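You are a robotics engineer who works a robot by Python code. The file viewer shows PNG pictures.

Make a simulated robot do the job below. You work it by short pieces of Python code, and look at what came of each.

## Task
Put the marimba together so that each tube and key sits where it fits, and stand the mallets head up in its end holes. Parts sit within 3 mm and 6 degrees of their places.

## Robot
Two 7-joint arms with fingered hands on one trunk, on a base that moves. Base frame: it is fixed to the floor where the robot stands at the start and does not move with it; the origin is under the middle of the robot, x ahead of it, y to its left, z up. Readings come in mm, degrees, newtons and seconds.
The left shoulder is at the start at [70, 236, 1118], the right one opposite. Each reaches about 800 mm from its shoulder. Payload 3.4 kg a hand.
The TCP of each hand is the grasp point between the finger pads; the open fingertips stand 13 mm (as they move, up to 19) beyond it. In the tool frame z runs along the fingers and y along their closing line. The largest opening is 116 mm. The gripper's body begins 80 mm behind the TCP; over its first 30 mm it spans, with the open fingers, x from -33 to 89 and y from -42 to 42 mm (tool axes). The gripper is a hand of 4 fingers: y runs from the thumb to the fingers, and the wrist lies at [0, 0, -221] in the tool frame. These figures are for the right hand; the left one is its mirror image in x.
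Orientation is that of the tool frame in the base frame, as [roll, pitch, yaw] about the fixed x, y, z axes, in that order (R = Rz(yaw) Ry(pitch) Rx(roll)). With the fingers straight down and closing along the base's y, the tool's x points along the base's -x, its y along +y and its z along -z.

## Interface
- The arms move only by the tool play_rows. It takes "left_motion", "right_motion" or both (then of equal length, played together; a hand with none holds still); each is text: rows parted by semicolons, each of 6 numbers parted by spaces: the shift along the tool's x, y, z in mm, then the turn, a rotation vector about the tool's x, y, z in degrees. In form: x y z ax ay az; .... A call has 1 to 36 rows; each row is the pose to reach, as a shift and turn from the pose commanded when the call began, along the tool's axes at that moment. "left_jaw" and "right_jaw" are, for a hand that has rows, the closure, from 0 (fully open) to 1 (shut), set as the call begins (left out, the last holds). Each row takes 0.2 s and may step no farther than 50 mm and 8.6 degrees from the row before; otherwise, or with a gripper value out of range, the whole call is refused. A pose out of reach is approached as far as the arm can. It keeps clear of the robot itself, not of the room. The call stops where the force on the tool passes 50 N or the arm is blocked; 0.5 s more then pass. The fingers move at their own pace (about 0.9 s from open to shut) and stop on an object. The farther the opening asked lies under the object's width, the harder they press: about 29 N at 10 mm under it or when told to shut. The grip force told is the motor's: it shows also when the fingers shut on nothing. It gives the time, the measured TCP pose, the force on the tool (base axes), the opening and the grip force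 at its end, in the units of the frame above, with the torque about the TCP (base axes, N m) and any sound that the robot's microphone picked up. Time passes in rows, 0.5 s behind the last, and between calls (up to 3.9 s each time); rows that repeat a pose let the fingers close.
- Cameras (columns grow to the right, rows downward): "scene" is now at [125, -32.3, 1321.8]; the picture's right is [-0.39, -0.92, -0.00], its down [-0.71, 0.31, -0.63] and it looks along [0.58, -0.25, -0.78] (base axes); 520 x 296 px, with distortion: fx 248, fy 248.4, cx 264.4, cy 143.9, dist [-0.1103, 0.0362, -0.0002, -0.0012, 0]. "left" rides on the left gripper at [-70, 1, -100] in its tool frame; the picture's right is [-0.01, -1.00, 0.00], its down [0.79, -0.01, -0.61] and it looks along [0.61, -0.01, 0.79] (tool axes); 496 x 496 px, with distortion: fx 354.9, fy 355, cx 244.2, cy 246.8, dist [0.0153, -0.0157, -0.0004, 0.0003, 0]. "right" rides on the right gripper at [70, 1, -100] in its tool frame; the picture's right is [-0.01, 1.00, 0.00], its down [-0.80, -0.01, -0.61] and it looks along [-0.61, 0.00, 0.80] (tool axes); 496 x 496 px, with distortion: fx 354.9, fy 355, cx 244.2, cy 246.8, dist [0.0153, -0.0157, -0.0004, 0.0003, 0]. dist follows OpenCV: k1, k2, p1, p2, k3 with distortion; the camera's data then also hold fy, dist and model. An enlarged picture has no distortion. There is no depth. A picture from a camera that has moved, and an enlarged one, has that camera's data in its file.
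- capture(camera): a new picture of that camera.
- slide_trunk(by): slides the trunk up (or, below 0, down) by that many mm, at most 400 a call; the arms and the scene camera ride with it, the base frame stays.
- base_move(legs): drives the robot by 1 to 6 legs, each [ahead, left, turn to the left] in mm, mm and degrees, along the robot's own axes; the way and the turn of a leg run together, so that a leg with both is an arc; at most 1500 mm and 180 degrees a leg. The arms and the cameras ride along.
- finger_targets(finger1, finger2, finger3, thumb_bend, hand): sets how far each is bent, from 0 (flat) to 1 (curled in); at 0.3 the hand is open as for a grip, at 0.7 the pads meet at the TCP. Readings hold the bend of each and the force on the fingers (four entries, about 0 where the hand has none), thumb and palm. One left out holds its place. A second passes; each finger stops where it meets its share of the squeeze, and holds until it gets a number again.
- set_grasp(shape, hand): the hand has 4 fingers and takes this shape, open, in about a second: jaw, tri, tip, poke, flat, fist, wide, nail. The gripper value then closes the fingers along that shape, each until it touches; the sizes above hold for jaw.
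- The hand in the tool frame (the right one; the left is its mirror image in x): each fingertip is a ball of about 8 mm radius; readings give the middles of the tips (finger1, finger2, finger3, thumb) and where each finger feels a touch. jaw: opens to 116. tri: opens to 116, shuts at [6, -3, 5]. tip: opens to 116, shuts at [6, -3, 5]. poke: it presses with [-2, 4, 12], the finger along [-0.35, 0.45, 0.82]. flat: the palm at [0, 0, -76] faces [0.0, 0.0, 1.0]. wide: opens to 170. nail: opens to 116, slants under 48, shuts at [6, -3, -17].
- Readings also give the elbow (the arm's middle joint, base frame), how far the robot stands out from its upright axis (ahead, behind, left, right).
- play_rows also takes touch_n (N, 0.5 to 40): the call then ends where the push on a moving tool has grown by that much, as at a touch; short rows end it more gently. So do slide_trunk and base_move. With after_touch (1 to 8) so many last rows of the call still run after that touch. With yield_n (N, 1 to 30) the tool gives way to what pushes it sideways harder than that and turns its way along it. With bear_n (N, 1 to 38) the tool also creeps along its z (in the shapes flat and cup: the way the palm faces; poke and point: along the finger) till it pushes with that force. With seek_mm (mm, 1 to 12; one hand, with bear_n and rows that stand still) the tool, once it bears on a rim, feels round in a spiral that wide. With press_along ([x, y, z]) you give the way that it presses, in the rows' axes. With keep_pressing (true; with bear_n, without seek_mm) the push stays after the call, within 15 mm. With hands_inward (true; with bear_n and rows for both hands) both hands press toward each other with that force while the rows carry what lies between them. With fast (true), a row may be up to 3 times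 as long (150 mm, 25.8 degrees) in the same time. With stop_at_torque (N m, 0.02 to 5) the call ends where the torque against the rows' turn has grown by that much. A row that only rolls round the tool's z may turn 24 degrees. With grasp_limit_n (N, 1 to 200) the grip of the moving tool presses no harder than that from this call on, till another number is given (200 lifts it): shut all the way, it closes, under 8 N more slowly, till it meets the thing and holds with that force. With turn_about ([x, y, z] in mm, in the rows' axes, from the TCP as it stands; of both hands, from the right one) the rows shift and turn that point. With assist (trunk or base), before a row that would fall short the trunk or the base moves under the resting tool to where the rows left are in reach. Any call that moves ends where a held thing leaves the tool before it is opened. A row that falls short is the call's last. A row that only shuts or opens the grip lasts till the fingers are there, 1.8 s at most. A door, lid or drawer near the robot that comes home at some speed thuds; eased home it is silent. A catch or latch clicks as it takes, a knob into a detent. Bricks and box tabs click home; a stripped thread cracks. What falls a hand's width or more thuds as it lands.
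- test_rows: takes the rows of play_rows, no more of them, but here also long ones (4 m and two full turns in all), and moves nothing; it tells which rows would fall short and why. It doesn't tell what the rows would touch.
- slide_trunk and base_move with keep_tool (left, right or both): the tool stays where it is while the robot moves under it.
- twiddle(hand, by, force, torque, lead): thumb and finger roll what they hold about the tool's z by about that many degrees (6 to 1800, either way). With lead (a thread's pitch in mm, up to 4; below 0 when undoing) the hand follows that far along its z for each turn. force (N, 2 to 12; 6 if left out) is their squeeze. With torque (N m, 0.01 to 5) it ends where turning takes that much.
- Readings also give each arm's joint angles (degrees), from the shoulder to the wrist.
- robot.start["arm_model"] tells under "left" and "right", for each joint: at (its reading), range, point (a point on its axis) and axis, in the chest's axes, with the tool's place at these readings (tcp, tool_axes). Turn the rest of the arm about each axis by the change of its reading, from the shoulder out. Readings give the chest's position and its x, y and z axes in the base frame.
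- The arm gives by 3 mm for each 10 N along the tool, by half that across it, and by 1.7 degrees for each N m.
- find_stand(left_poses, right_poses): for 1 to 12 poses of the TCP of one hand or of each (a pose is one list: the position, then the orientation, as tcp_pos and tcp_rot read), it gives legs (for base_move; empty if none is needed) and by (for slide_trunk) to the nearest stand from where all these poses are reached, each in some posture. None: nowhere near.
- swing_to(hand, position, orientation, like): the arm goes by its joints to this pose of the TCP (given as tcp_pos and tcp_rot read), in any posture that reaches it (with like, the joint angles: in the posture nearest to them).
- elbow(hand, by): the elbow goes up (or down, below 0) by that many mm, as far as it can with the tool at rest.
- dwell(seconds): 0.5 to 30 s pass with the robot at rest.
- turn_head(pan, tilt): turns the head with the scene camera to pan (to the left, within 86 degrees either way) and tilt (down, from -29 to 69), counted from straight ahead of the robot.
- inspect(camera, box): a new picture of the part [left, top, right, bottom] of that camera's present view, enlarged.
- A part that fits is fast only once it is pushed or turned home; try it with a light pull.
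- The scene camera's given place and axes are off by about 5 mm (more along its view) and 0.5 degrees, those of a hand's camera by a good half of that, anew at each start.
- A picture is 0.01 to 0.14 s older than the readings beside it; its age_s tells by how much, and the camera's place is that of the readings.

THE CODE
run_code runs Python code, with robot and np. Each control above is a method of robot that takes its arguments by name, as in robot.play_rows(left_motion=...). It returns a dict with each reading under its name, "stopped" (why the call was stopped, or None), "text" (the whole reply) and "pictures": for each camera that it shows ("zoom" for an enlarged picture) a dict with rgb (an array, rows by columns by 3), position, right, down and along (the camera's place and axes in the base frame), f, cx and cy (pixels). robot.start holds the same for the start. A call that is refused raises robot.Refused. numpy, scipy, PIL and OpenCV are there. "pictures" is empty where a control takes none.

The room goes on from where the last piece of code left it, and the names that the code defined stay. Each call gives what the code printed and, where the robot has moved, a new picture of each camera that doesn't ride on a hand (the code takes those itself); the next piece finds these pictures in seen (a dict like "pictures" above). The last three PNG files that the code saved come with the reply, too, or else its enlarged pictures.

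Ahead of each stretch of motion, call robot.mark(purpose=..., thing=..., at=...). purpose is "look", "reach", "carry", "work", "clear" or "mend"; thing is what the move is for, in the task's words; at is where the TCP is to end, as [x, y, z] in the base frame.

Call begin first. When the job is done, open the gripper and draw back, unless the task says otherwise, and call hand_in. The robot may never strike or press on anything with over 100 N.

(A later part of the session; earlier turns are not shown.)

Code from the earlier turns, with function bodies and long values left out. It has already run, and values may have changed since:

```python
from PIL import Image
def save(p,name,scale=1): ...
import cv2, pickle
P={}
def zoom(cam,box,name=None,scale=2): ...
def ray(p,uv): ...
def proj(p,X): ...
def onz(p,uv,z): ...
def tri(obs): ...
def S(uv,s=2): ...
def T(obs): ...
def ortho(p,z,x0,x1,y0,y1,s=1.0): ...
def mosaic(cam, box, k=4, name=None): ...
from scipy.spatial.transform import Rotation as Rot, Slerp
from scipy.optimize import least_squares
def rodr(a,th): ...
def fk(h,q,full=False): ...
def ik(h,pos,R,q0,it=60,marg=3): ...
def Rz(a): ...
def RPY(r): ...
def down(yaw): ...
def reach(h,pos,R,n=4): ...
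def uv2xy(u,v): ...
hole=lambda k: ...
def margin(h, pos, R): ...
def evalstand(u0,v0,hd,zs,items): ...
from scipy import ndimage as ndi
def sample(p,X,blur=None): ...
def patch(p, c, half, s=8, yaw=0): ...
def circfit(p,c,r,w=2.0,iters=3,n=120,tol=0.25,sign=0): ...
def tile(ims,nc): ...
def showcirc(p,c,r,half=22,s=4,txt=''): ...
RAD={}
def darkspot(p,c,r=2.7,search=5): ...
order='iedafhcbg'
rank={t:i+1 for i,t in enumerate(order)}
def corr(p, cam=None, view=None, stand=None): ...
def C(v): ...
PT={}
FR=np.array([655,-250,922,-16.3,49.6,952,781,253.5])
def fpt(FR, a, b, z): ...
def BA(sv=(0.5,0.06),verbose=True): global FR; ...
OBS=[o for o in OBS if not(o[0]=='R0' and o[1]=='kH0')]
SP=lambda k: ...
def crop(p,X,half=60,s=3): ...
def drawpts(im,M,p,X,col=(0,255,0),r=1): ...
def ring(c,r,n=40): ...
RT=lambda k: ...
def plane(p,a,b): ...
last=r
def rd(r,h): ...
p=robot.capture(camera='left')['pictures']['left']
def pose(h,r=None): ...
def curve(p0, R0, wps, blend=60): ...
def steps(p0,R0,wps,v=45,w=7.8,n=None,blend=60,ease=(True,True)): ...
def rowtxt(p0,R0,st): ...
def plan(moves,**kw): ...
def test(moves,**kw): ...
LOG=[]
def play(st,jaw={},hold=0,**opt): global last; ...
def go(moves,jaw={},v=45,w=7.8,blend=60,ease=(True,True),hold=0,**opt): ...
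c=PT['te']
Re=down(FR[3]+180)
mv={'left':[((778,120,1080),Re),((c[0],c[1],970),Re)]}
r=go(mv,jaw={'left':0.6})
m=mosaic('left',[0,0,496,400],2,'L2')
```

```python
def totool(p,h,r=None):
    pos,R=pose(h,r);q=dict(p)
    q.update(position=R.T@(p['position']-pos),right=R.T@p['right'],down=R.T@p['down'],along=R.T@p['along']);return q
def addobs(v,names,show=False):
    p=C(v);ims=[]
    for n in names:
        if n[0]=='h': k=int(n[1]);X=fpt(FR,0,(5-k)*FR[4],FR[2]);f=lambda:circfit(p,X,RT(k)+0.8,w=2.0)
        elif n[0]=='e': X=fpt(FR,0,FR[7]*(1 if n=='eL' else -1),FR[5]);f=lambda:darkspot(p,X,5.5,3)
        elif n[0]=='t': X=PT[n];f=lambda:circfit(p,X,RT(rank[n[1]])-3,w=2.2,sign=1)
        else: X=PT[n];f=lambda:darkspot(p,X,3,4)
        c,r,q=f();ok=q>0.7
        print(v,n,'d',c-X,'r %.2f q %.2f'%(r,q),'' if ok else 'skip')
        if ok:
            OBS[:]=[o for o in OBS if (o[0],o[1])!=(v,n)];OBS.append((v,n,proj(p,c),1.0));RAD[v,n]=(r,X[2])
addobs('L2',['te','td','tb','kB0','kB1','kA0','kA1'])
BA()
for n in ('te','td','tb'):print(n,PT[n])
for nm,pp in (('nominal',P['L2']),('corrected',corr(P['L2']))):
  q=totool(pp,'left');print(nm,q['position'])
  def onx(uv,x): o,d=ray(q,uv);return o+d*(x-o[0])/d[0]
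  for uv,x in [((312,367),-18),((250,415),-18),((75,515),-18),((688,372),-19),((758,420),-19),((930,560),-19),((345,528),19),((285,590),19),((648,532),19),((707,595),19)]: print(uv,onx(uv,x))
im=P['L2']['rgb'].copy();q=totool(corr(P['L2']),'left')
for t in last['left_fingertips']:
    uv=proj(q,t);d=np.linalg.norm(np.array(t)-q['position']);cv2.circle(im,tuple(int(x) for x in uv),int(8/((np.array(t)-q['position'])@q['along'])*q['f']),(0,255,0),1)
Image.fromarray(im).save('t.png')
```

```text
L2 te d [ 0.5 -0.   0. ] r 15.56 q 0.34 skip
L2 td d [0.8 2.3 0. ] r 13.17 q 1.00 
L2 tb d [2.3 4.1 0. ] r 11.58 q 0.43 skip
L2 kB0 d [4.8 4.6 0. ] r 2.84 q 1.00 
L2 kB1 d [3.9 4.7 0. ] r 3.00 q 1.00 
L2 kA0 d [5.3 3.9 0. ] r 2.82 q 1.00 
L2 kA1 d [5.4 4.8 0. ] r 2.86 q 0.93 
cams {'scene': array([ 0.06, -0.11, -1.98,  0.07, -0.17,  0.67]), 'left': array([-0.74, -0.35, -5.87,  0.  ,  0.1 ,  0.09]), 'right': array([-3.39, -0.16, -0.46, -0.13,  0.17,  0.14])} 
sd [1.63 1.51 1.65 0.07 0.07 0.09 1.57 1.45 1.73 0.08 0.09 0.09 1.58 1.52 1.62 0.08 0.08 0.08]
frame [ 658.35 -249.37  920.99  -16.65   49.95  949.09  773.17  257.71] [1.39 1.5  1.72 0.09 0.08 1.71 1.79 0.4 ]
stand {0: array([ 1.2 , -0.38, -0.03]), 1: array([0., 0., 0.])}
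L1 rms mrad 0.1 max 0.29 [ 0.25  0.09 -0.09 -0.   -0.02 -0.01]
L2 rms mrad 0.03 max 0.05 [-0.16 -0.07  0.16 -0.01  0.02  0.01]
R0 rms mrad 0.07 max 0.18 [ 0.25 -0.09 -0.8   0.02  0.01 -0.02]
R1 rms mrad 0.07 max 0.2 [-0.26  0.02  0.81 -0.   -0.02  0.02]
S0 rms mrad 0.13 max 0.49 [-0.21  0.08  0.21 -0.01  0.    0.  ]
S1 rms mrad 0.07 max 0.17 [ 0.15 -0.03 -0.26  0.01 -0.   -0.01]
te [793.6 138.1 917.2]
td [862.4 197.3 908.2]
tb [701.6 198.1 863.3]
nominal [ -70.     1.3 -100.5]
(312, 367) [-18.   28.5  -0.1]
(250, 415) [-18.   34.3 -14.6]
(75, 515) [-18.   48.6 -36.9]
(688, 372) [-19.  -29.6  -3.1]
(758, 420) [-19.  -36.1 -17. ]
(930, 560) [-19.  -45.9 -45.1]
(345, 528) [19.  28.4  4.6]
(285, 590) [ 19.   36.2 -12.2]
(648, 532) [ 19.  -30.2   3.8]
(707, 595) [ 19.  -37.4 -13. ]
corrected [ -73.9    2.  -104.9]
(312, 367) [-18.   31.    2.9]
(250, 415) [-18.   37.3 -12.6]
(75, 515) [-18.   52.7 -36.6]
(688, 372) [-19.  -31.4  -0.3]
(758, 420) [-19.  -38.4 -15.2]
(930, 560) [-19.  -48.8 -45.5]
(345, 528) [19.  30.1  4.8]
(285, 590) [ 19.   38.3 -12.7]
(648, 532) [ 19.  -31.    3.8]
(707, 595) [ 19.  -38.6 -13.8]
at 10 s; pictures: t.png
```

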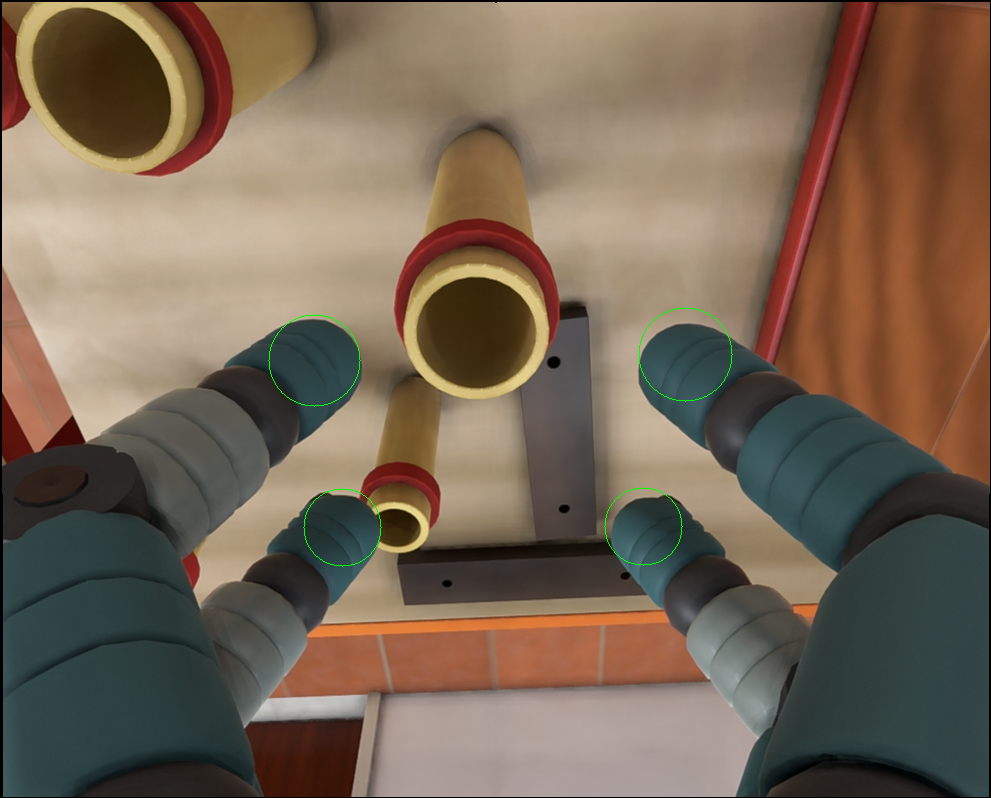

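```python
RT=lambda k:17.8-0.74*(k-1)
addobs('L2',['te','tb'])
BA()
for t in order: print(t,PT['t'+t])
print(last['left_tcp_pos'])
```

```text
L2 te d [-0.1  0.1  0. ] r 14.13 q 1.00 
L2 tb d [0.1 0.  0. ] r 9.57 q 0.77 
cams {'scene': array([ 0.02, -0.06, -2.03,  0.08, -0.17,  0.67]), 'left': array([-0.73, -0.38, -5.92, -0.  ,  0.1 ,  0.08]), 'right': array([-3.38, -0.16, -0.5 , -0.13,  0.17,  0.14])} 
sd [1.62 1.51 1.64 0.07 0.07 0.08 1.56 1.44 1.72 0.08 0.08 0.08 1.58 1.52 1.62 0.08 0.08 0.08]
frame [ 658.35 -249.32  920.99  -16.65   49.95  949.08  773.16  257.73] [1.39 1.49 1.71 0.08 0.07 1.71 1.78 0.38]
stand {0: array([ 1.17, -0.35, -0.03]), 1: array([0., 0., 0.])}
L1 rms mrad 0.1 max 0.29 [ 0.25  0.09 -0.09 -0.01 -0.02 -0.01]
L2 rms mrad 0.03 max 0.06 [-0.16 -0.07  0.16  0.    0.02  0.01]
R0 rms mrad 0.07 max 0.17 [ 0.25 -0.09 -0.81  0.02  0.01 -0.02]
R1 rms mrad 0.07 max 0.2 [-0.27  0.01  0.82 -0.   -0.02  0.02]
S0 rms mrad 0.13 max 0.49 [-0.21  0.08  0.21 -0.01  0.    0.  ]
S1 rms mrad 0.07 max 0.17 [ 0.15 -0.03 -0.25  0.01 -0.   -0.01]
i [903.8   8.5 926.2]
e [793.5 138.2 917.2]
d [862.5 197.4 908.2]
a [721.7 287.  900. ]
f [ 545.  -675.3  890.3]
h [ 761.6 -837.2  881.2]
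c [877.7 257.2 872.4]
b [701.6 198.2 863.3]
g [ 645.8 -825.6  854.3]
[791.0, 134.9, 968.3]
at 10 s; pictures: none, as the robot has not moved
```

```python
c=PT['te'].copy();Re=down(FR[3]+180)
robot.mark(purpose='reach',thing='tube 2',at=c.round().tolist())
r=go({'left':[(c+[0,0,25],Re),(c,Re)]},v=25)
p=corr(robot.capture(camera='left')['pictures']['left']|{'cam':'left'})
cc,rr,q=circfit(p,c,14.1,w=2,sign=1,tol=0.35);pos,R=pose('left');print('rim in tool',R.T@(cc-pos),rr,q)
save(p,'l0.png',1.5)
if np.linalg.norm((cc-pos)[:2])<1.5:
    r=play({'left':[pose('left')]},jaw={'left':1},grasp_limit_n=10) if False else robot.play_rows(left_motion='0 0 0 0 0 0',left_jaw=1,grasp_limit_n=10);last=r
    rd(r,'left');save(robot.capture(camera='left')['pictures']['left'],'l1.png',1.5)
```

```text
left t=11.7 n=4 pos [792.7 140.4 918.9] rot [-179.8, -0.2, 162.7] err [-0.8  2.2  1.7] 0.7deg F [-0.4, 0.5, 0.1] w 46.3 gf 0.1 stop None
  >> ["left joints allow a turn about the tool's z of: [80.0, -250.0]"]
rim in tool [-2.4 -0.5  1.7] 14.018615940375044 1.0
at 12 s; pictures: scene, l0.png
```

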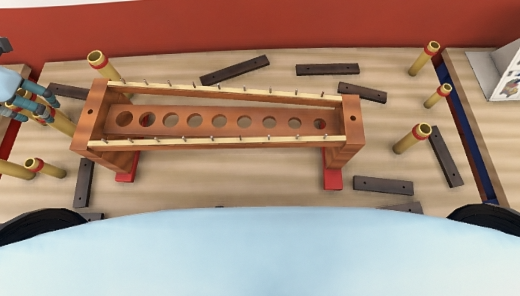

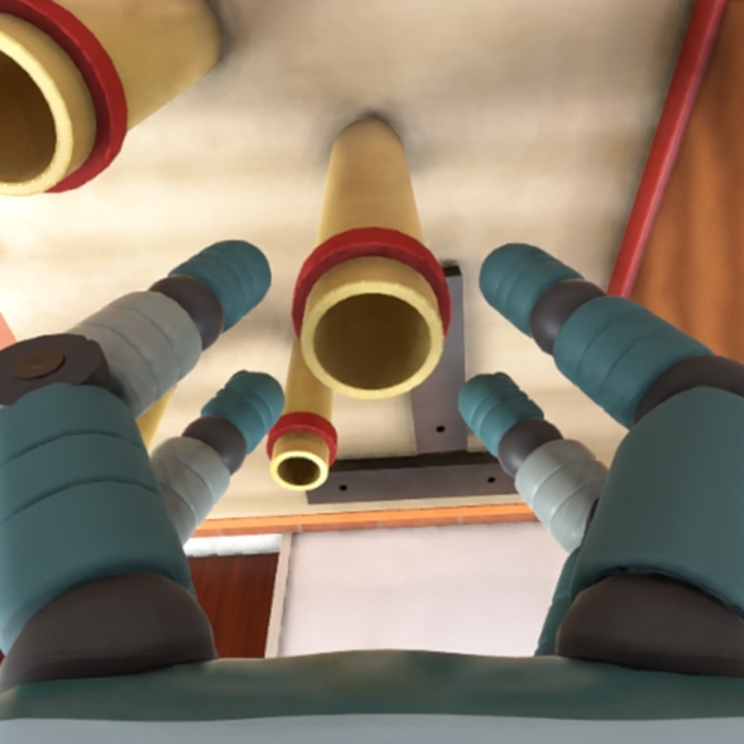

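```python
def raw(h,rows,jaw=None,**opt):
    global last
    a={h+'_motion':'; '.join(' '.join(f'{x:.2f}' for x in np.r_[rw,np.zeros(6-len(rw))]) for rw in rows)}
    if jaw is not None:a[h+'_jaw']=float(jaw)
    r=robot.play_rows(**a,**opt);last=r;LOG.append({k:v for k,v in r.items() if k!='pictures'})
    print(f"{h} t={r['t']} pos",r[h+'_tcp_pos'],'rot',r[h+'_tcp_rot'],'F',r[h+'_force'],'w',r[h+'_grip_width'],'gf',r[h+'_gripper_force'],'ff',r[h+'_finger forces'],'stop',r['stopped'])
    extra=[l for l in r['text'].split('\n') if not l.startswith(('t:','left_','right_','trunk','robot x','stands','chest','head')) and 'joints allow' not in l]
    if extra: print('  >>',extra)
    return r
def snap(h,name,k=2,box=(0,0,496,400)):
    m=mosaic(h,list(box),k,name);m['stand']=CUR;m['read']={kk:v for kk,v in last.items() if kk!='pictures'};return m
CUR=1
snap('left','L3')
r=raw('left',[[-1.8,-0.4,1.3]]*4,jaw=1,grasp_limit_n=7.5)
rd(r,'left');print(r['text'])
save(snap('left','L4'),'l1.png')
```

```text
left t=13.0 pos [794.4, 138.6, 916.2] rot [-179.9, -0.1, 162.7] F [0.5, 0.0, 1.1] w 9.3 gf 4.8 ff [1.9, 1.8, 1.7, 0.1, 2.0, 0.1] stop None
  tcp_pos [794.4, 138.6, 916.2]
  tcp_rot [-179.9, -0.1, 162.7]
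  force [0.5, 0.0, 1.1]
  moment [0.03, -0.01, -0.02]
  grip_width 9.3
  gripper_force 4.8
  shape tri
  bend [0.65, 0.65, 0.65, 0.66]
  finger forces [1.9, 1.8, 1.7, 0.1, 2.0, 0.1]
  fingertips [[-18.7, 14.3, 5.6], [18.4, 13.5, 5.8], [19.1, -14.8, 5.8], [-19.6, -15.4, 5.7]]
  joint angles [96.1, 96.1, -101.7, 103.3, -91.8, 84.5, -85.9]
  elbow [499.6, 220.4, 1170.7]
 t 13.0 stopped None
t: 13.0
left_tcp_pos: [794.4, 138.6, 916.2]
left_tcp_rot: [-179.9, -0.1, 162.7]
left_force: [0.5, 0.0, 1.1]
left_mean force: [0.28, -0.06, 0.16]
left_moment: [0.03, -0.01, -0.02]
left_grip_width: 9.3
left_gripper_force: 4.8
left_shape: tri
left_bend: [0.65, 0.65, 0.65, 0.66]
left_finger forces: [1.9, 1.8, 1.7, 0.1, 2.0, 0.1]
left_fingertips: [[-18.7, 14.3, 5.6], [18.4, 13.5, 5.8], [19.1, -14.8, 5.8], [-19.6, -15.4, 5.7]]
left_touch: [[-13.8, 9.7, 5.4], [14.0, 9.1, 6.4], [14.2, -10.2, 5.7], [-13.4, -10.0, 4.9]]
left_joint angles: [96.1, 96.1, -101.7, 103.3, -91.8, 84.5, -85.9]
left_elbow: [499.6, 220.4, 1170.7]
right_tcp_pos: [589.6, -639.1, 1251.3]
right_tcp_rot: [-180.0, -0.1, 165.7]
right_force: [-0.1, 0.0, -0.7]
right_mean force: [0.05, -0.35, 0.12]
right_moment: [0.0, 0.04, -0.03]
right_grip_width: 115.7
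right_gripper_force: 0.0
right_shape: jaw
right_bend: [0.3, 0.3, 0.3, 0.3]
right_finger forces: [0.1, 0.1, 0.0, 0.0, 0.0, 0.0]
right_fingertips: [[19.1, 66.6, 5.2], [-19.2, 66.2, 5.1], [-19.3, -66.2, 5.0], [19.0, -66.1, 4.7]]
right_joint angles: [2.0, 139.1, 24.4, 97.7, -36.4, 101.4, 114.0]
right_elbow: [294.6, -671.0, 1390.4]
left joints allow a turn about the tool's z of: [80.0, -250.0]
trunk travel left (down, up): [-681.0, 259.0]
robot x, y, heading: [308.5, -255.9, -13.9]
stands out: [470.0, 263.0, 572.0, 481.0]
chest position: [310.8, -255.5, 1175.3]
chest axes: [[0.9701, -0.2429, -0.0015], [0.2429, 0.9701, -0.0007], [0.0016, 0.0003, 1.0]]
head pan, tilt: [0.0, 68.0]
at 13 s; pictures: scene, l1.png
```

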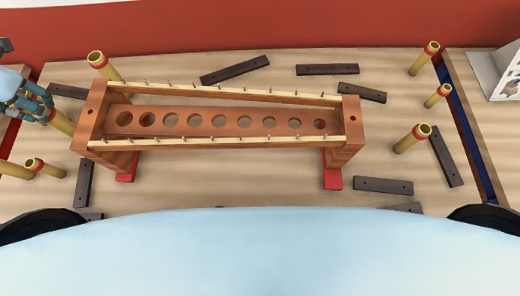

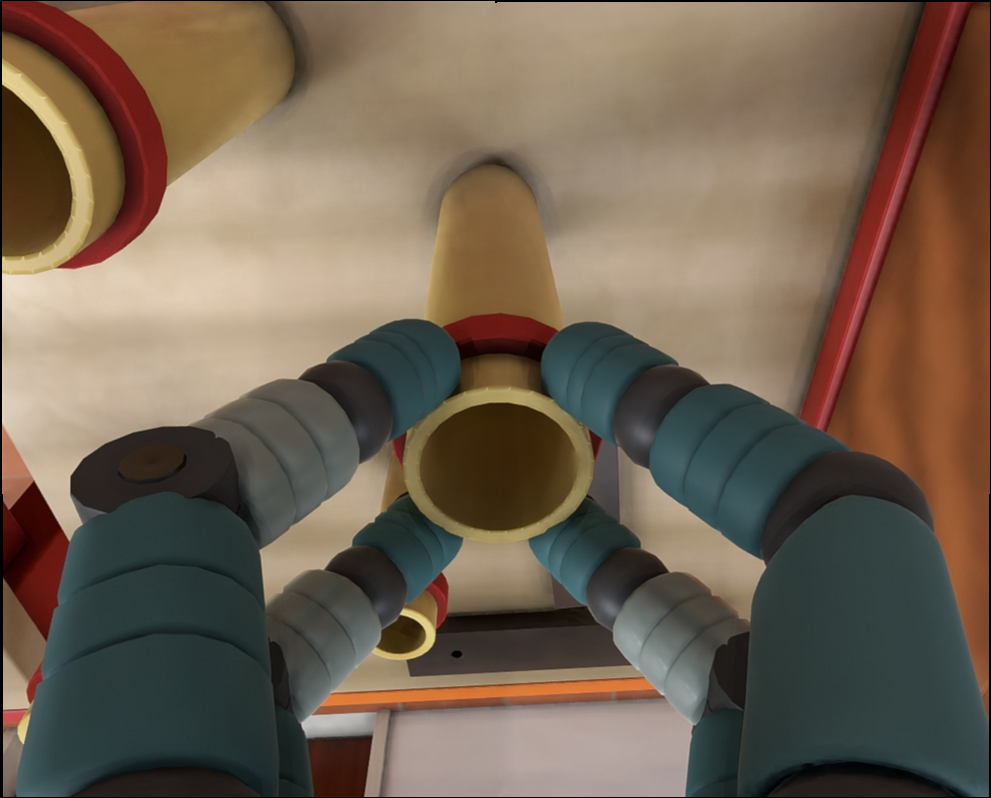

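```python
addobs('L3',['te','tb','kB0','kA0','kA1'])
addobs('L4',['kA0','tb','td'])
_BA=BA
BA(sv=(0.9,0.18))
def toolcam(p,h,rdg):
    return totool(corr(p),h,rdg)
def edgepts(p,uv,nrm,w,sign=0,sig=1.2):
    # strongest edge along each normal, in pixels
    s=np.arange(-w,w+1e-6,0.25);Q=uv[:,None,:]+s[None,:,None]*nrm[:,None,:]
    I=np.stack([ndi.map_coordinates(p['rgb'][...,c].astype(np.float32),[Q[...,1],Q[...,0]],order=1,mode='nearest') for c in range(3)],-1)
    return s,I
def yellowness(I): 
    return (I[...,0]+I[...,1]-2*I[...,2])/(I.sum(-1)+30)
def tube_contour(q,top,bot,r,lo=0.35):
    ax=(bot-top)/np.linalg.norm(bot-top);v=q['position']-bot;v=v-ax*(v@ax);D=np.linalg.norm(v);e1=v/D;e2=np.cross(ax,e1)
    a0=np.arccos(r/D);X=[];N=[]
    for t in np.linspace(-a0*0.9,a0*0.9,30):
        d=np.cos(t)*e1+np.sin(t)*e2;X.append(bot+r*d);N.append(d)
    for sg in (1,-1):
        d=np.cos(a0)*e1+sg*np.sin(a0)*e2
        for f in np.linspace(lo,0.97,15): X.append(top+(bot-top)*f+r*d);N.append(d)
    X=np.array(X);N=np.array(N);uv=proj(q,X)
    tg=np.zeros_like(uv)
    for a,b in ((0,30),(30,45),(45,60)): tg[a:b]=np.gradient(uv[a:b],axis=0)
    n=np.stack([tg[:,1],-tg[:,0]],1);n/=np.linalg.norm(n,axis=1)[:,None]
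    n*=np.sign(((proj(q,X+N)-uv)*n).sum(1))[:,None]
    return uv,n
def tubefit(q,k,top0,show=None,lo=0.4,bot0=None):
    # q: picture in the tool frame; gives the middles of the rim and of the foot
    r=RT(k);L=164-9*(k-1);top=np.array(top0,float)
    for it in range(3):
        c,rr,ql=circfit(q,top,r-3,w=2.5 if it==0 else 1,sign=1,tol=0.3)
        top=q['position']+(c-q['position'])*(r-3)/rr
    b=np.array(top[:2] if bot0 is None else bot0[:2])
    B=lambda b: np.r_[b,top[2]+np.sqrt(L*L-((b-top[:2])**2).sum())]
    for w in (14,6,4):
        uv,n=tube_contour(q,top,B(b),r,lo);w=w*q['f']/710
        s,I=edgepts(q,uv,n,w)
        g=np.linalg.norm(ndi.gaussian_filter1d(I,4,axis=1,order=1,mode='nearest'),axis=2)+300*np.maximum(0,-ndi.gaussian_filter1d(yellowness(I),4,axis=1,order=1,mode='nearest'))
        E=uv+n*s[g.argmax(1)][:,None]
        f=lambda x:((tube_contour(q,top,B(x[:2]),r+x[2],lo)[0]-E)*n).sum(1)
        so=least_squares(f,np.r_[b,0],loss='cauchy',f_scale=0.7);b=so.x[:2]
    print('  tube in hand: rim',top,'q %.2f'%ql,'foot',B(b),'dr %.2f'%so.x[2],'inliers',int((abs(so.fun)<1).sum()))
    if show:
        im,M=crop(q,B(b),int(70*q['f']/710),3)
        for e in E: cv2.circle(im,tuple(int(round(x)) for x in M@np.r_[e,1]),2,(0,0,255),-1)
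        for e in tube_contour(q,top,B(b),r,lo)[0]: cv2.circle(im,tuple(int(round(x)) for x in M@np.r_[e,1]),1,(0,255,0),-1)
        Image.fromarray(im).save(show)
    return top,B(b)
q3=toolcam(P['L3'],'left',P['L3']['read']);t3=tubefit(q3,2,[-2.4,-0.5,1.7],'t.png')
q4=toolcam(P['L4'],'left',P['L4']['read']);t4=tubefit(q4,2,[0,0,0],'t2.png')
```

```text
L3 te d [1.2 0.9 0. ] r 14.05 q 1.00 
L3 tb d [1.6 0.5 0. ] r 9.53 q 1.00 
L3 kB0 d [1.7 0.7 0. ] r 2.92 q 1.00 
L3 kA0 d [1.8 0.4 0. ] r 2.85 q 1.00 
L3 kA1 d [1.8 0.8 0. ] r 2.84 q 0.95 
L4 kA0 d [1.8 0.3 0. ] r 2.84 q 1.00 
L4 tb d [1.6 0.3 0. ] r 9.57 q 0.65 skip
L4 td d [1.5 0.7 0. ] r 13.44 q 0.41 skip
cams {'scene': array([-0.59,  0.74, -1.89,  0.1 , -0.16,  0.61]), 'left': array([-1.11, -0.16, -5.39, -0.02,  0.09,  0.03]), 'right': array([-2.56, -0.59, -0.42, -0.13,  0.12,  0.09])} 
sd [1.8  1.73 1.87 0.13 0.14 0.15 1.7  1.6  1.93 0.11 0.12 0.13 1.73 1.67 1.83 0.13 0.13 0.13]
frame [ 658.27 -248.59  920.35  -16.62   49.98  948.48  772.35  257.9 ] [1.62 1.62 1.8  0.11 0.1  1.79 1.91 0.51]
stand {0: array([ 0.88, -0.3 , -0.01]), 1: array([0., 0., 0.])}
L1 rms mrad 0.11 max 0.29 [ 0.51  0.34 -0.11 -0.06 -0.06 -0.03]
L2 rms mrad 0.05 max 0.12 [ 0.19  0.46 -0.07 -0.02 -0.    0.03]
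L3 rms mrad 0.04 max 0.07 [-0.3  -0.58  0.27  0.03  0.03 -0.01]
L4 rms mrad 0.01 max 0.01 [-0.16 -0.08  0.14 -0.    0.06  0.03]
R0 rms mrad 0.06 max 0.17 [ 0.37 -0.18 -1.07  0.07 -0.02 -0.02]
R1 rms mrad 0.04 max 0.1 [-0.52 -0.07  1.02  0.01 -0.07  0.02]
S0 rms mrad 0.12 max 0.49 [-0.29  0.15  0.21  0.03 -0.02 -0.03]
S1 rms mrad 0.06 max 0.15 [ 0.19 -0.04 -0.27  0.03 -0.02 -0.04]
  tube in hand: rim [-1.6 -0.2  2.1] q 1.00 foot [ -1.5   0.3 157.1] dr 0.09 inliers 59
  tube in hand: rim [-0.4 -0.2 -1.5] q 0.98 foot [ -0.    1.  153.5] dr 0.09 inliers 60
at 13 s; pictures: t.png, t2.png
```

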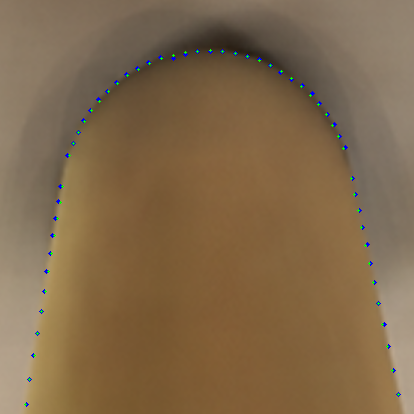

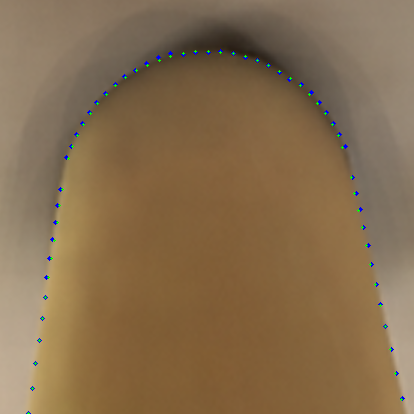

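```python
def HOLE(k,z=None): return fpt(FR,0,(5-k)*FR[4],FR[2] if z is None else z)
def upright(top,bot,yaw):
    ax=(bot-top)/np.linalg.norm(bot-top)
    return down(yaw)@Rot.align_vectors([[0,0,1]],[ax])[0].as_matrix()
top,bot=t4;k=2
Rt=upright(top,bot,FR[3]+180);tgt=HOLE(k)+[0,0,12]-Rt@bot
p0,R0=pose('left')
mv={'left':[((p0[0],p0[1],1140),R0),((tgt[0],tgt[1],1140),Rt),(tgt,Rt)]}
print(tgt,test(mv))
robot.mark(purpose='carry',thing='tube 2',at=(tgt-[0,0,146]).round().tolist())
r=go(mv,v=42);rd(r,'left')
save(snap('left','L5',3),'l1.png',0.7)
```

```text
[ 700.9 -104.6 1085.9] ('every row is in reach\nleft fingertips at the last pose, as now bent (base frame): [[723.0, -98.0, 1080.0], [687.0, -87.0, 1080.0], [679.0, -114.0, 1080.0], [715.0, -126.0, 1081.0]]', 13)
left t=17.6 n=14 pos [ 701.1 -106.  1085.3] rot [-179.7, 0.1, 163.4] err [ 0.2 -1.4 -0.6] 0.2deg F [0.2, 0.7, 0.4] w 13.1 gf 7.2 stop None
  >> ["left joints allow a turn about the tool's z of: [140.0, -210.0]"]
  tcp_pos [701.1, -106.0, 1085.3]
  tcp_rot [-179.7, 0.1, 163.4]
  force [0.2, 0.7, 0.4]
  moment [0.01, 0.04, 0.01]
  grip_width 13.1
  gripper_force 7.2
  shape tri
  bend [0.66, 0.67, 0.66, 0.65]
  finger forces [9.8, 7.6, 9.8, 0.0, 7.8, 0.0]
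  fingertips [[-18.9, 13.1, 5.2], [18.9, 11.7, 4.4], [18.8, -13.6, 4.9], [-19.1, -14.1, 4.1]]
  joint angles [142.7, 68.4, -118.6, 128.7, -62.8, 95.1, -35.5]
  elbow [576.8, 173.3, 1262.5]
 t 17.6 stopped None
at 18 s; pictures: scene, l1.png
```

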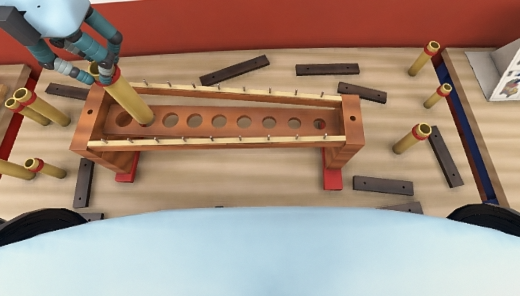

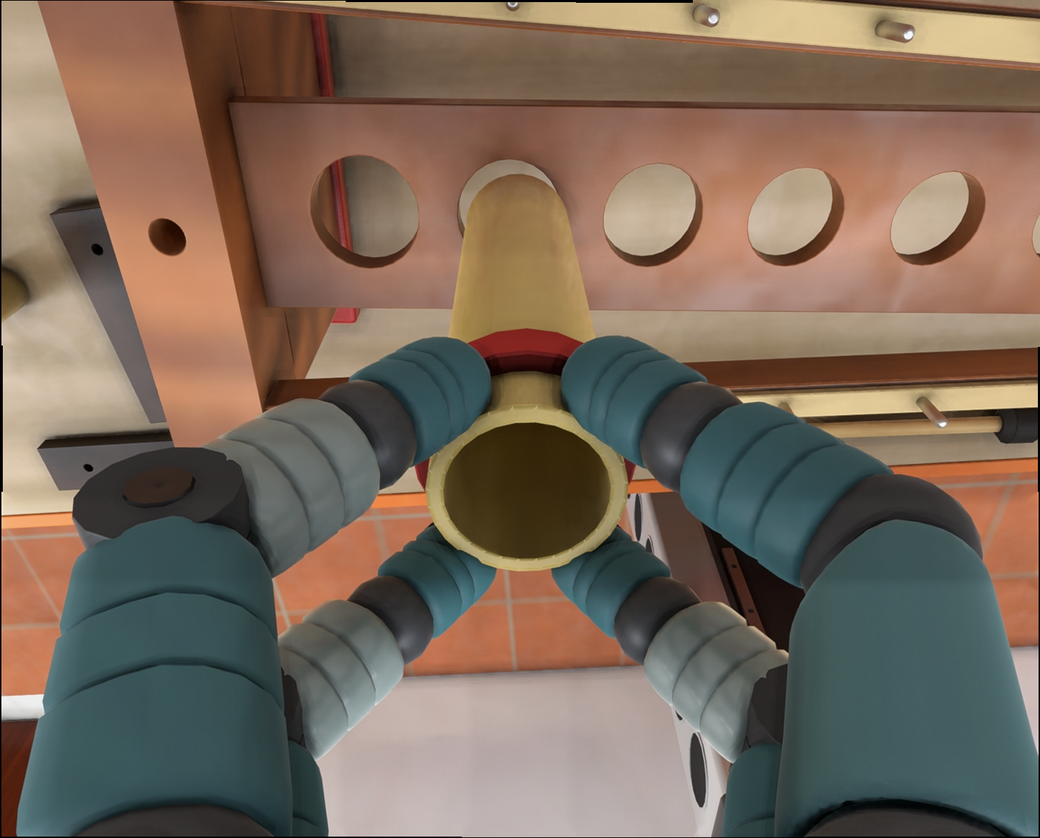

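```python
addobs('L5',['h1','h3','h4','h5','eL','kB1','kA1'])
BA(sv=(0.7,0.12))
def truepose(v,h):
    # tool pose that fits the picture
    q=toolcam(P[v],h,P[v]['read']);w=C(v)
    Rw=np.stack([w['right'],w['down'],w['along']],1);Rq=np.stack([q['right'],q['down'],q['along']],1)
    R=Rw@Rq.T;return w['position']-R@q['position'],R,q
pw,Rw,q5=truepose('L5','left')
top,bot=tubefit(q5,2,top,'t.png')
print('foot - hole',pw+Rw@bot-HOLE(2),'rim - hole',pw+Rw@top-HOLE(2))
s=mosaic('scene',[70,40,200,150],5,'S2');s['stand']=1
addobs('S2',['h1','h3','h4','eL']);BA(sv=(0.7,0.12),verbose=False)
pw,Rw,q5=truepose('L5','left')
p=C('S2');im,M=crop(p,HOLE(2),110,4);drawpts(im,M,p,ring(pw+Rw@bot,RT(2)),r=2);drawpts(im,M,p,ring(HOLE(2),RT(2)+.8),(0,0,255),2);Image.fromarray(im).save('t2.png')
print('foot - hole',pw+Rw@bot-HOLE(2))
```

```text
L5 h1 d [-0.7 -0.4  0. ] r 18.77 q 0.99 
L5 h3 d [-0.7 -0.2  0. ] r 17.17 q 0.95 
L5 h4 d [-0.7 -0.2  0. ] r 16.46 q 0.99 
L5 h5 d [-0.3  0.   0. ] r 15.93 q 0.95 
L5 eL d [-0.7 -0.4  0. ] r 5.70 q 1.00 
L5 kB1 d [-0.9 -0.6  0. ] r 3.09 q 1.00 
L5 kA1 d [-2.7  3.2  0. ] r 2.76 q 0.47 skip
cams {'scene': array([-0.39,  0.55, -2.14,  0.1 , -0.15,  0.65]), 'left': array([-1.1 , -0.32, -6.03, -0.01,  0.08,  0.06]), 'right': array([-3.1 , -0.38, -0.61, -0.14,  0.13,  0.11])} 
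sd [1.71 1.63 1.76 0.1  0.1  0.12 1.64 1.52 1.82 0.08 0.09 0.1  1.67 1.61 1.73 0.11 0.1  0.11]
frame [ 658.43 -248.85  920.35  -16.64   50.01  948.5   772.26  258.1 ] [1.52 1.58 1.76 0.09 0.08 1.75 1.84 0.42]
stand {0: array([ 0.85, -0.03, -0.02]), 1: array([0., 0., 0.])}
L1 rms mrad 0.11 max 0.34 [ 0.26  0.13 -0.24 -0.05 -0.03 -0.01]
L2 rms mrad 0.06 max 0.11 [ 0.09  0.46 -0.15 -0.02 -0.01  0.02]
L3 rms mrad 0.05 max 0.09 [-0.35 -0.56  0.12  0.03  0.03 -0.02]
L4 rms mrad 0.02 max 0.02 [-0.16 -0.09  0.14 -0.    0.04  0.02]
L5 rms mrad 0.26 max 0.55 [ 0.32  0.14  0.28  0.01 -0.02 -0.01]
R0 rms mrad 0.06 max 0.16 [ 0.32 -0.09 -1.03  0.04  0.   -0.02]
R1 rms mrad 0.05 max 0.13 [-0.41 -0.07  1.03 -0.   -0.05  0.02]
S0 rms mrad 0.12 max 0.47 [-0.27  0.09  0.2   0.01 -0.01 -0.01]
S1 rms mrad 0.07 max 0.16 [ 0.19 -0.01 -0.26  0.02 -0.01 -0.02]
  tube in hand: rim [-0.2 -1.3 -2.4] q 1.00 foot [  1.4  -1.1 152.5] dr 0.09 inliers 57
foot - hole [-1.5 -2.2 12.7] rim - hole [ -0.1  -2.1 167.7]
S2 h1 d [-0.3 -0.   0. ] r 18.62 q 0.88 
S2 h3 d [-0.3 -0.1  0. ] r 17.19 q 1.00 
S2 h4 d [-0.2 -0.   0. ] r 16.44 q 0.72 
S2 eL d [-0.4 -0.1  0. ] r 5.67 q 1.00 
foot - hole [-1.5 -2.2 12.7]
at 18 s; pictures: t.png, t2.png
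```

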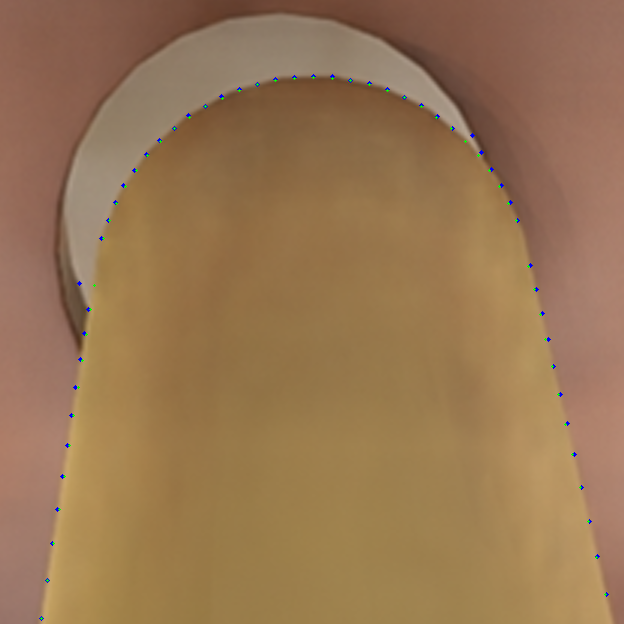

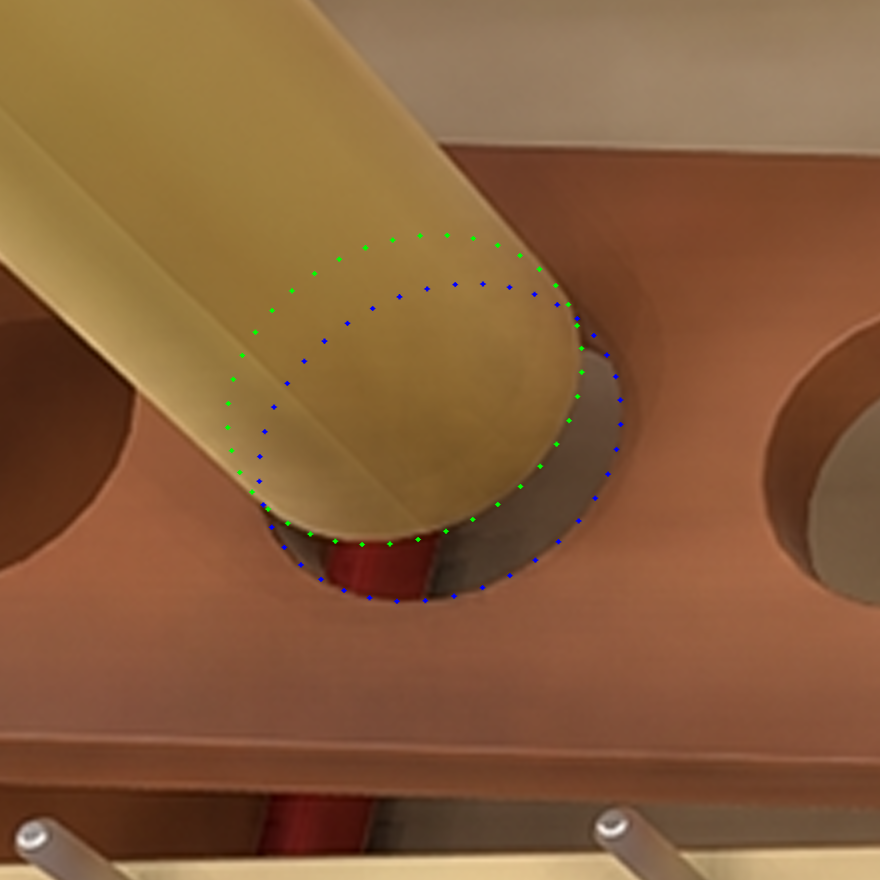

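```python
def rel(pw,Rw,tg): return [np.r_[Rw.T@(p-pw),np.degrees(Rot.from_matrix(Rw.T@R).as_rotvec())] for p,R in tg]
Rt=upright(top,bot,FR[3]+180)
tg=[(HOLE(2)+[0,0,z]-Rt@bot,Rt) for z in (9,5,2,-1,-5,-10,-15)]
r=raw('left',rel(pw,Rw,tg),touch_n=3)
def look(h,name,feats,k=3,ba=True):
    snap(h,name,k);addobs(name,feats)
    if ba: BA(sv=(0.7,0.12),verbose=False)
    return truepose(name,h)
snap('left','L6',2);save(P['L6'],'l1.png')
```

```text
left t=19.5 pos [702.7, -104.3, 1058.3] rot [-179.6, 0.3, 163.6] F [-0.2, -0.4, 0.3] w 13.1 gf 7.0 ff [10.0, 7.9, 10.0, 0.0, 7.7, 0.0] stop None
at 19 s; pictures: scene, l1.png
```

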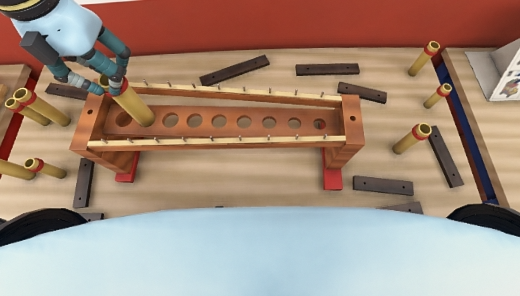

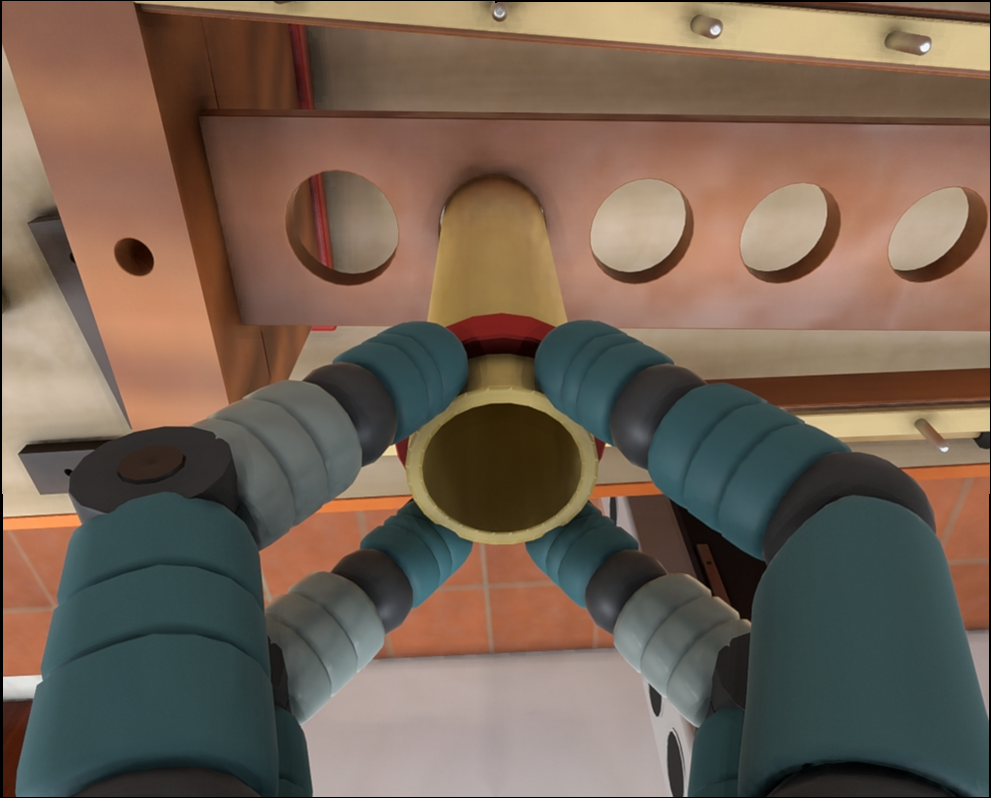

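```python
addobs('L6',['h1','h3','h4','h5','eL']);BA(sv=(0.7,0.12),verbose=False)
pw,Rw,q=truepose('L6','left')
print('foot - hole',pw+Rw@bot-HOLE(2),'rim - hole',pw+Rw@top-HOLE(2))
end=HOLE(2)+[0,0,21.3]-Rt@top
r=raw('left',rel(pw,Rw,steps(pw,Rw,[(end,Rt)],v=22)))
pw,Rw,q=look('left','L7',['h1','h3'],2);save(P['L7'],'l1.png')
def rimfit(q,k,top0):
    top=np.array(top0,float);r=RT(k)-3
    for it in range(3):
        c,rr,ql=circfit(q,top,r,w=2.5 if it==0 else 1,sign=1,tol=0.3)
        top=q['position']+(c-q['position'])*r/rr
    return top,ql
t_,ql=rimfit(q,2,top);print(t_,ql,'rim - hole',pw+Rw@t_-HOLE(2))
```

```text
L6 h1 d [0.7 0.4 0. ] r 18.81 q 0.95 
L6 h3 d [0.5 0.6 0. ] r 17.18 q 0.95 
L6 h4 d [0.4 0.6 0. ] r 16.47 q 0.95 
L6 h5 d [0.4 0.6 0. ] r 15.71 q 0.90 
L6 eL d [0.8 0.5 0. ] r 5.69 q 1.00 
foot - hole [ -0.4  -1.6 -14.6] rim - hole [  0.7  -1.  140.4]
left t=21.4 pos [701.3, -102.8, 941.0] rot [179.8, 1.0, 163.5] F [0.3, -0.8, 4.2] w 13.2 gf 8.2 ff [10.4, 8.6, 10.8, 0.0, 8.5, 0.1] stop None
L7 h1 d [0.  0.2 0. ] r 18.68 q 0.61 skip
L7 h3 d [0.  0.3 0. ] r 17.13 q 0.61 skip
[-0.8 -1.1 -2.7] 1.0 rim - hole [ 0.3  1.  23.3]
at 21 s; pictures: scene, l1.png
```

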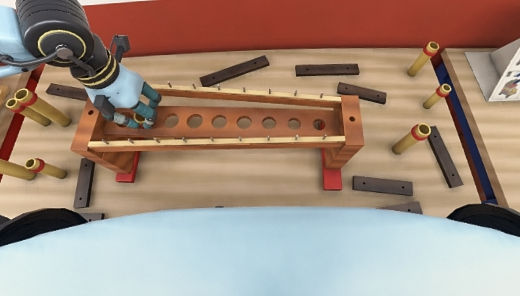

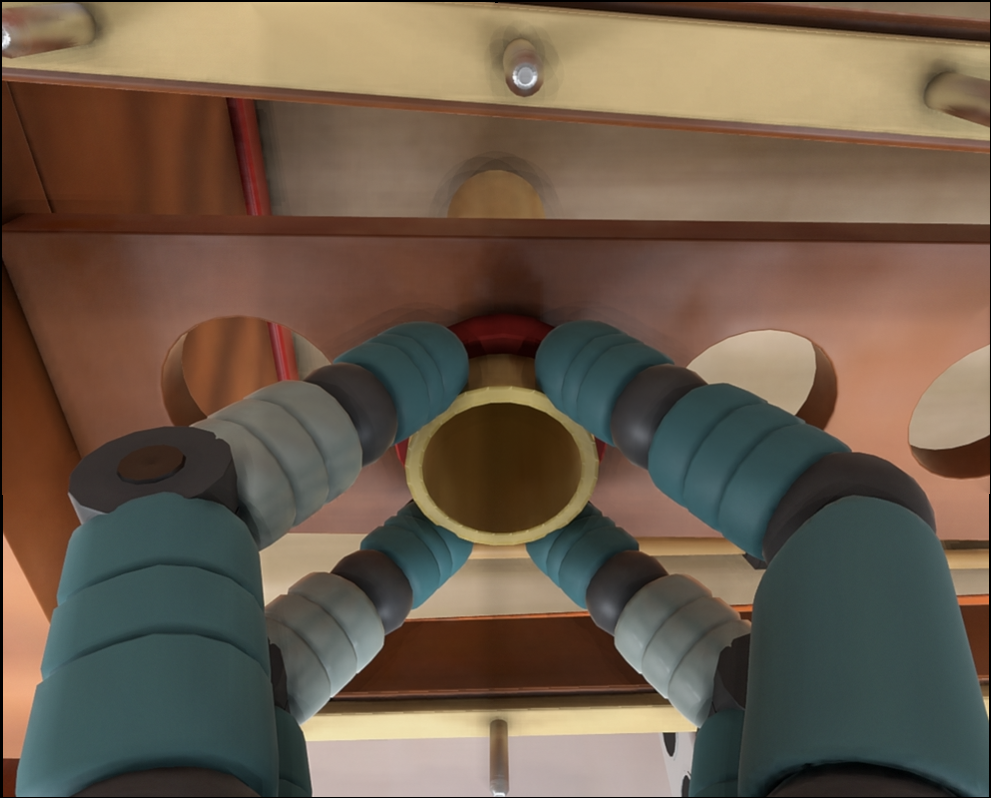

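```python
def ztop(k): return PT['te'][2]+9-9*(k-1)
def tubepos(k):
    t=order[k-1];return PT['t'+t].copy()
def release_and_go(h,wps,jaw,pre=1,others=None,**kw):
    st=plan({h:wps,**(others or {})},**kw)
    st={hh:[pose(hh)]*pre+s for hh,s in st.items()}
    return play(st,jaw if isinstance(jaw,dict) else {h:jaw})
c=tubepos(1);p0,R0=pose('left');Ri=down(FR[3]+180)
wps=[((p0[0],p0[1],1025),Ri,35),((c[0],c[1],1025),Ri,45),(c+[0,0,-0.5],Ri)]
print(c,test({'left':wps}))
robot.mark(purpose='reach',thing='tube 1',at=c.round().tolist())
r=release_and_go('left',wps,0.68,v=40)
def rimcheck(h,name,k):
    snap(h,name,2);q=toolcam(P[name],h,last);pos,R=pose(h)
    top,bot=tubefit(q,k,R.T@(tubepos(k)-pos));save(P[name],'l1.png');return top,bot
top,bot=rimcheck('left','L8',1)
```

```text
[904.1   9.3 925.7] ('every row is in reach\nleft fingertips at the last pose, as now bent (base frame): [[927.0, 16.0, 919.0], [890.0, 26.0, 919.0], [883.0, 1.0, 919.0], [919.0, -10.0, 919.0]]', 11)
left t=25.9 n=13 pos [905.8   9.4 921.5] rot [-180.0, -0.1, 163.1] err [ 1.7  0.1 -3.7] 0.3deg F [-0.7, -1.1, -0.5] w 37.4 gf 0.0 stop None
  >> ["left joints allow a turn about the tool's z of: [90.0, -250.0]"]
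  tube in hand: rim [ 1.3  0.7 -5.1] q 1.00 foot [  1.6   0.7 158.9] dr 0.11 inliers 60
at 26 s; pictures: scene, l1.png
```

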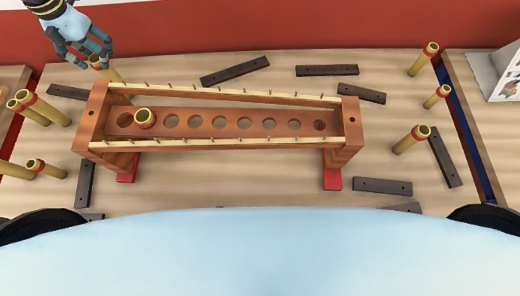

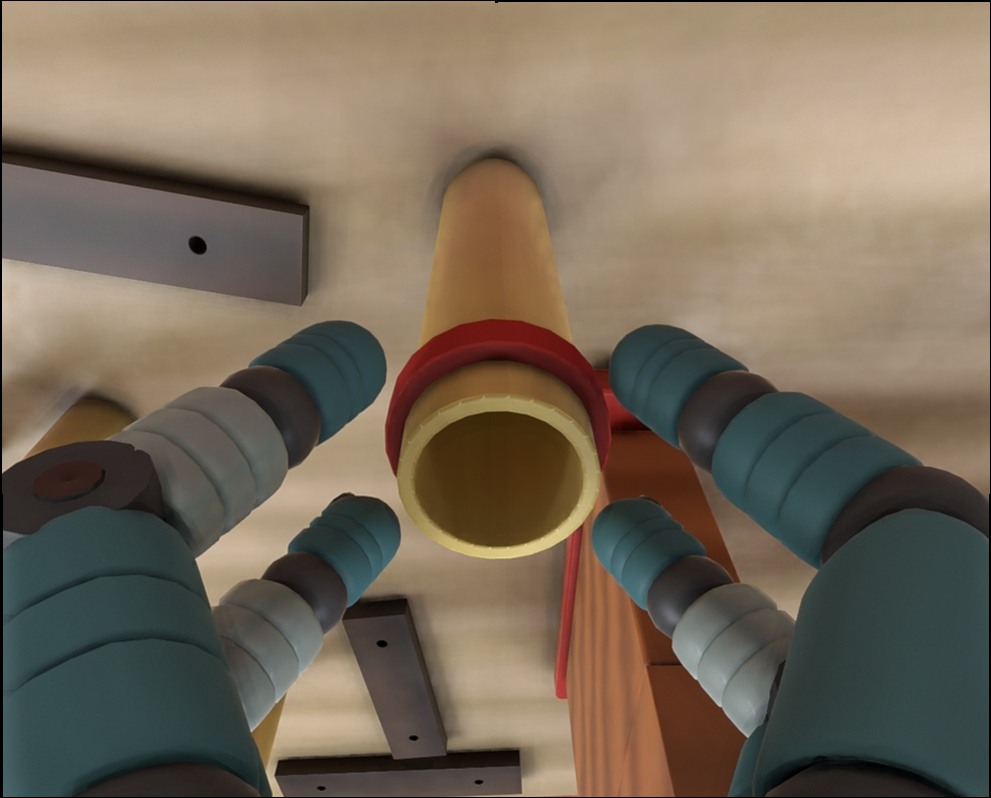

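```python
r=raw('left',[top-np.array([-0.3,-0.5,-1.3])]*5,jaw=1,grasp_limit_n=7.5)
print(r['left_fingertips'],r.get('left_touch'))
snap('left','L9',2);q=toolcam(P['L9'],'left',last);top,bot=tubefit(q,1,[0,0,-1]);save(P['L9'],'l1.png')
```

```text
left t=27.4 pos [904.0, 10.0, 926.0] rot [-179.9, 0.0, 163.1] F [0.0, -0.4, -0.7] w 13.4 gf 5.0 ff [3.4, 5.5, 3.3, 0.1, 4.9, 0.1] stop None
[[-18.7, 15.5, 4.7], [19.2, 15.8, 5.6], [18.7, -15.3, 3.5], [-19.3, -14.0, 4.5]] [[-12.9, 10.4, 3.6], [13.9, 13.9, 8.8], [14.2, -11.8, 4.1], [-13.8, -12.2, 10.2]]
  tube in hand: rim [ 1.5  0.6 -0.4] q 0.99 foot [  0.5   0.3 163.6] dr 0.12 inliers 60
at 27 s; pictures: scene, l1.png
```

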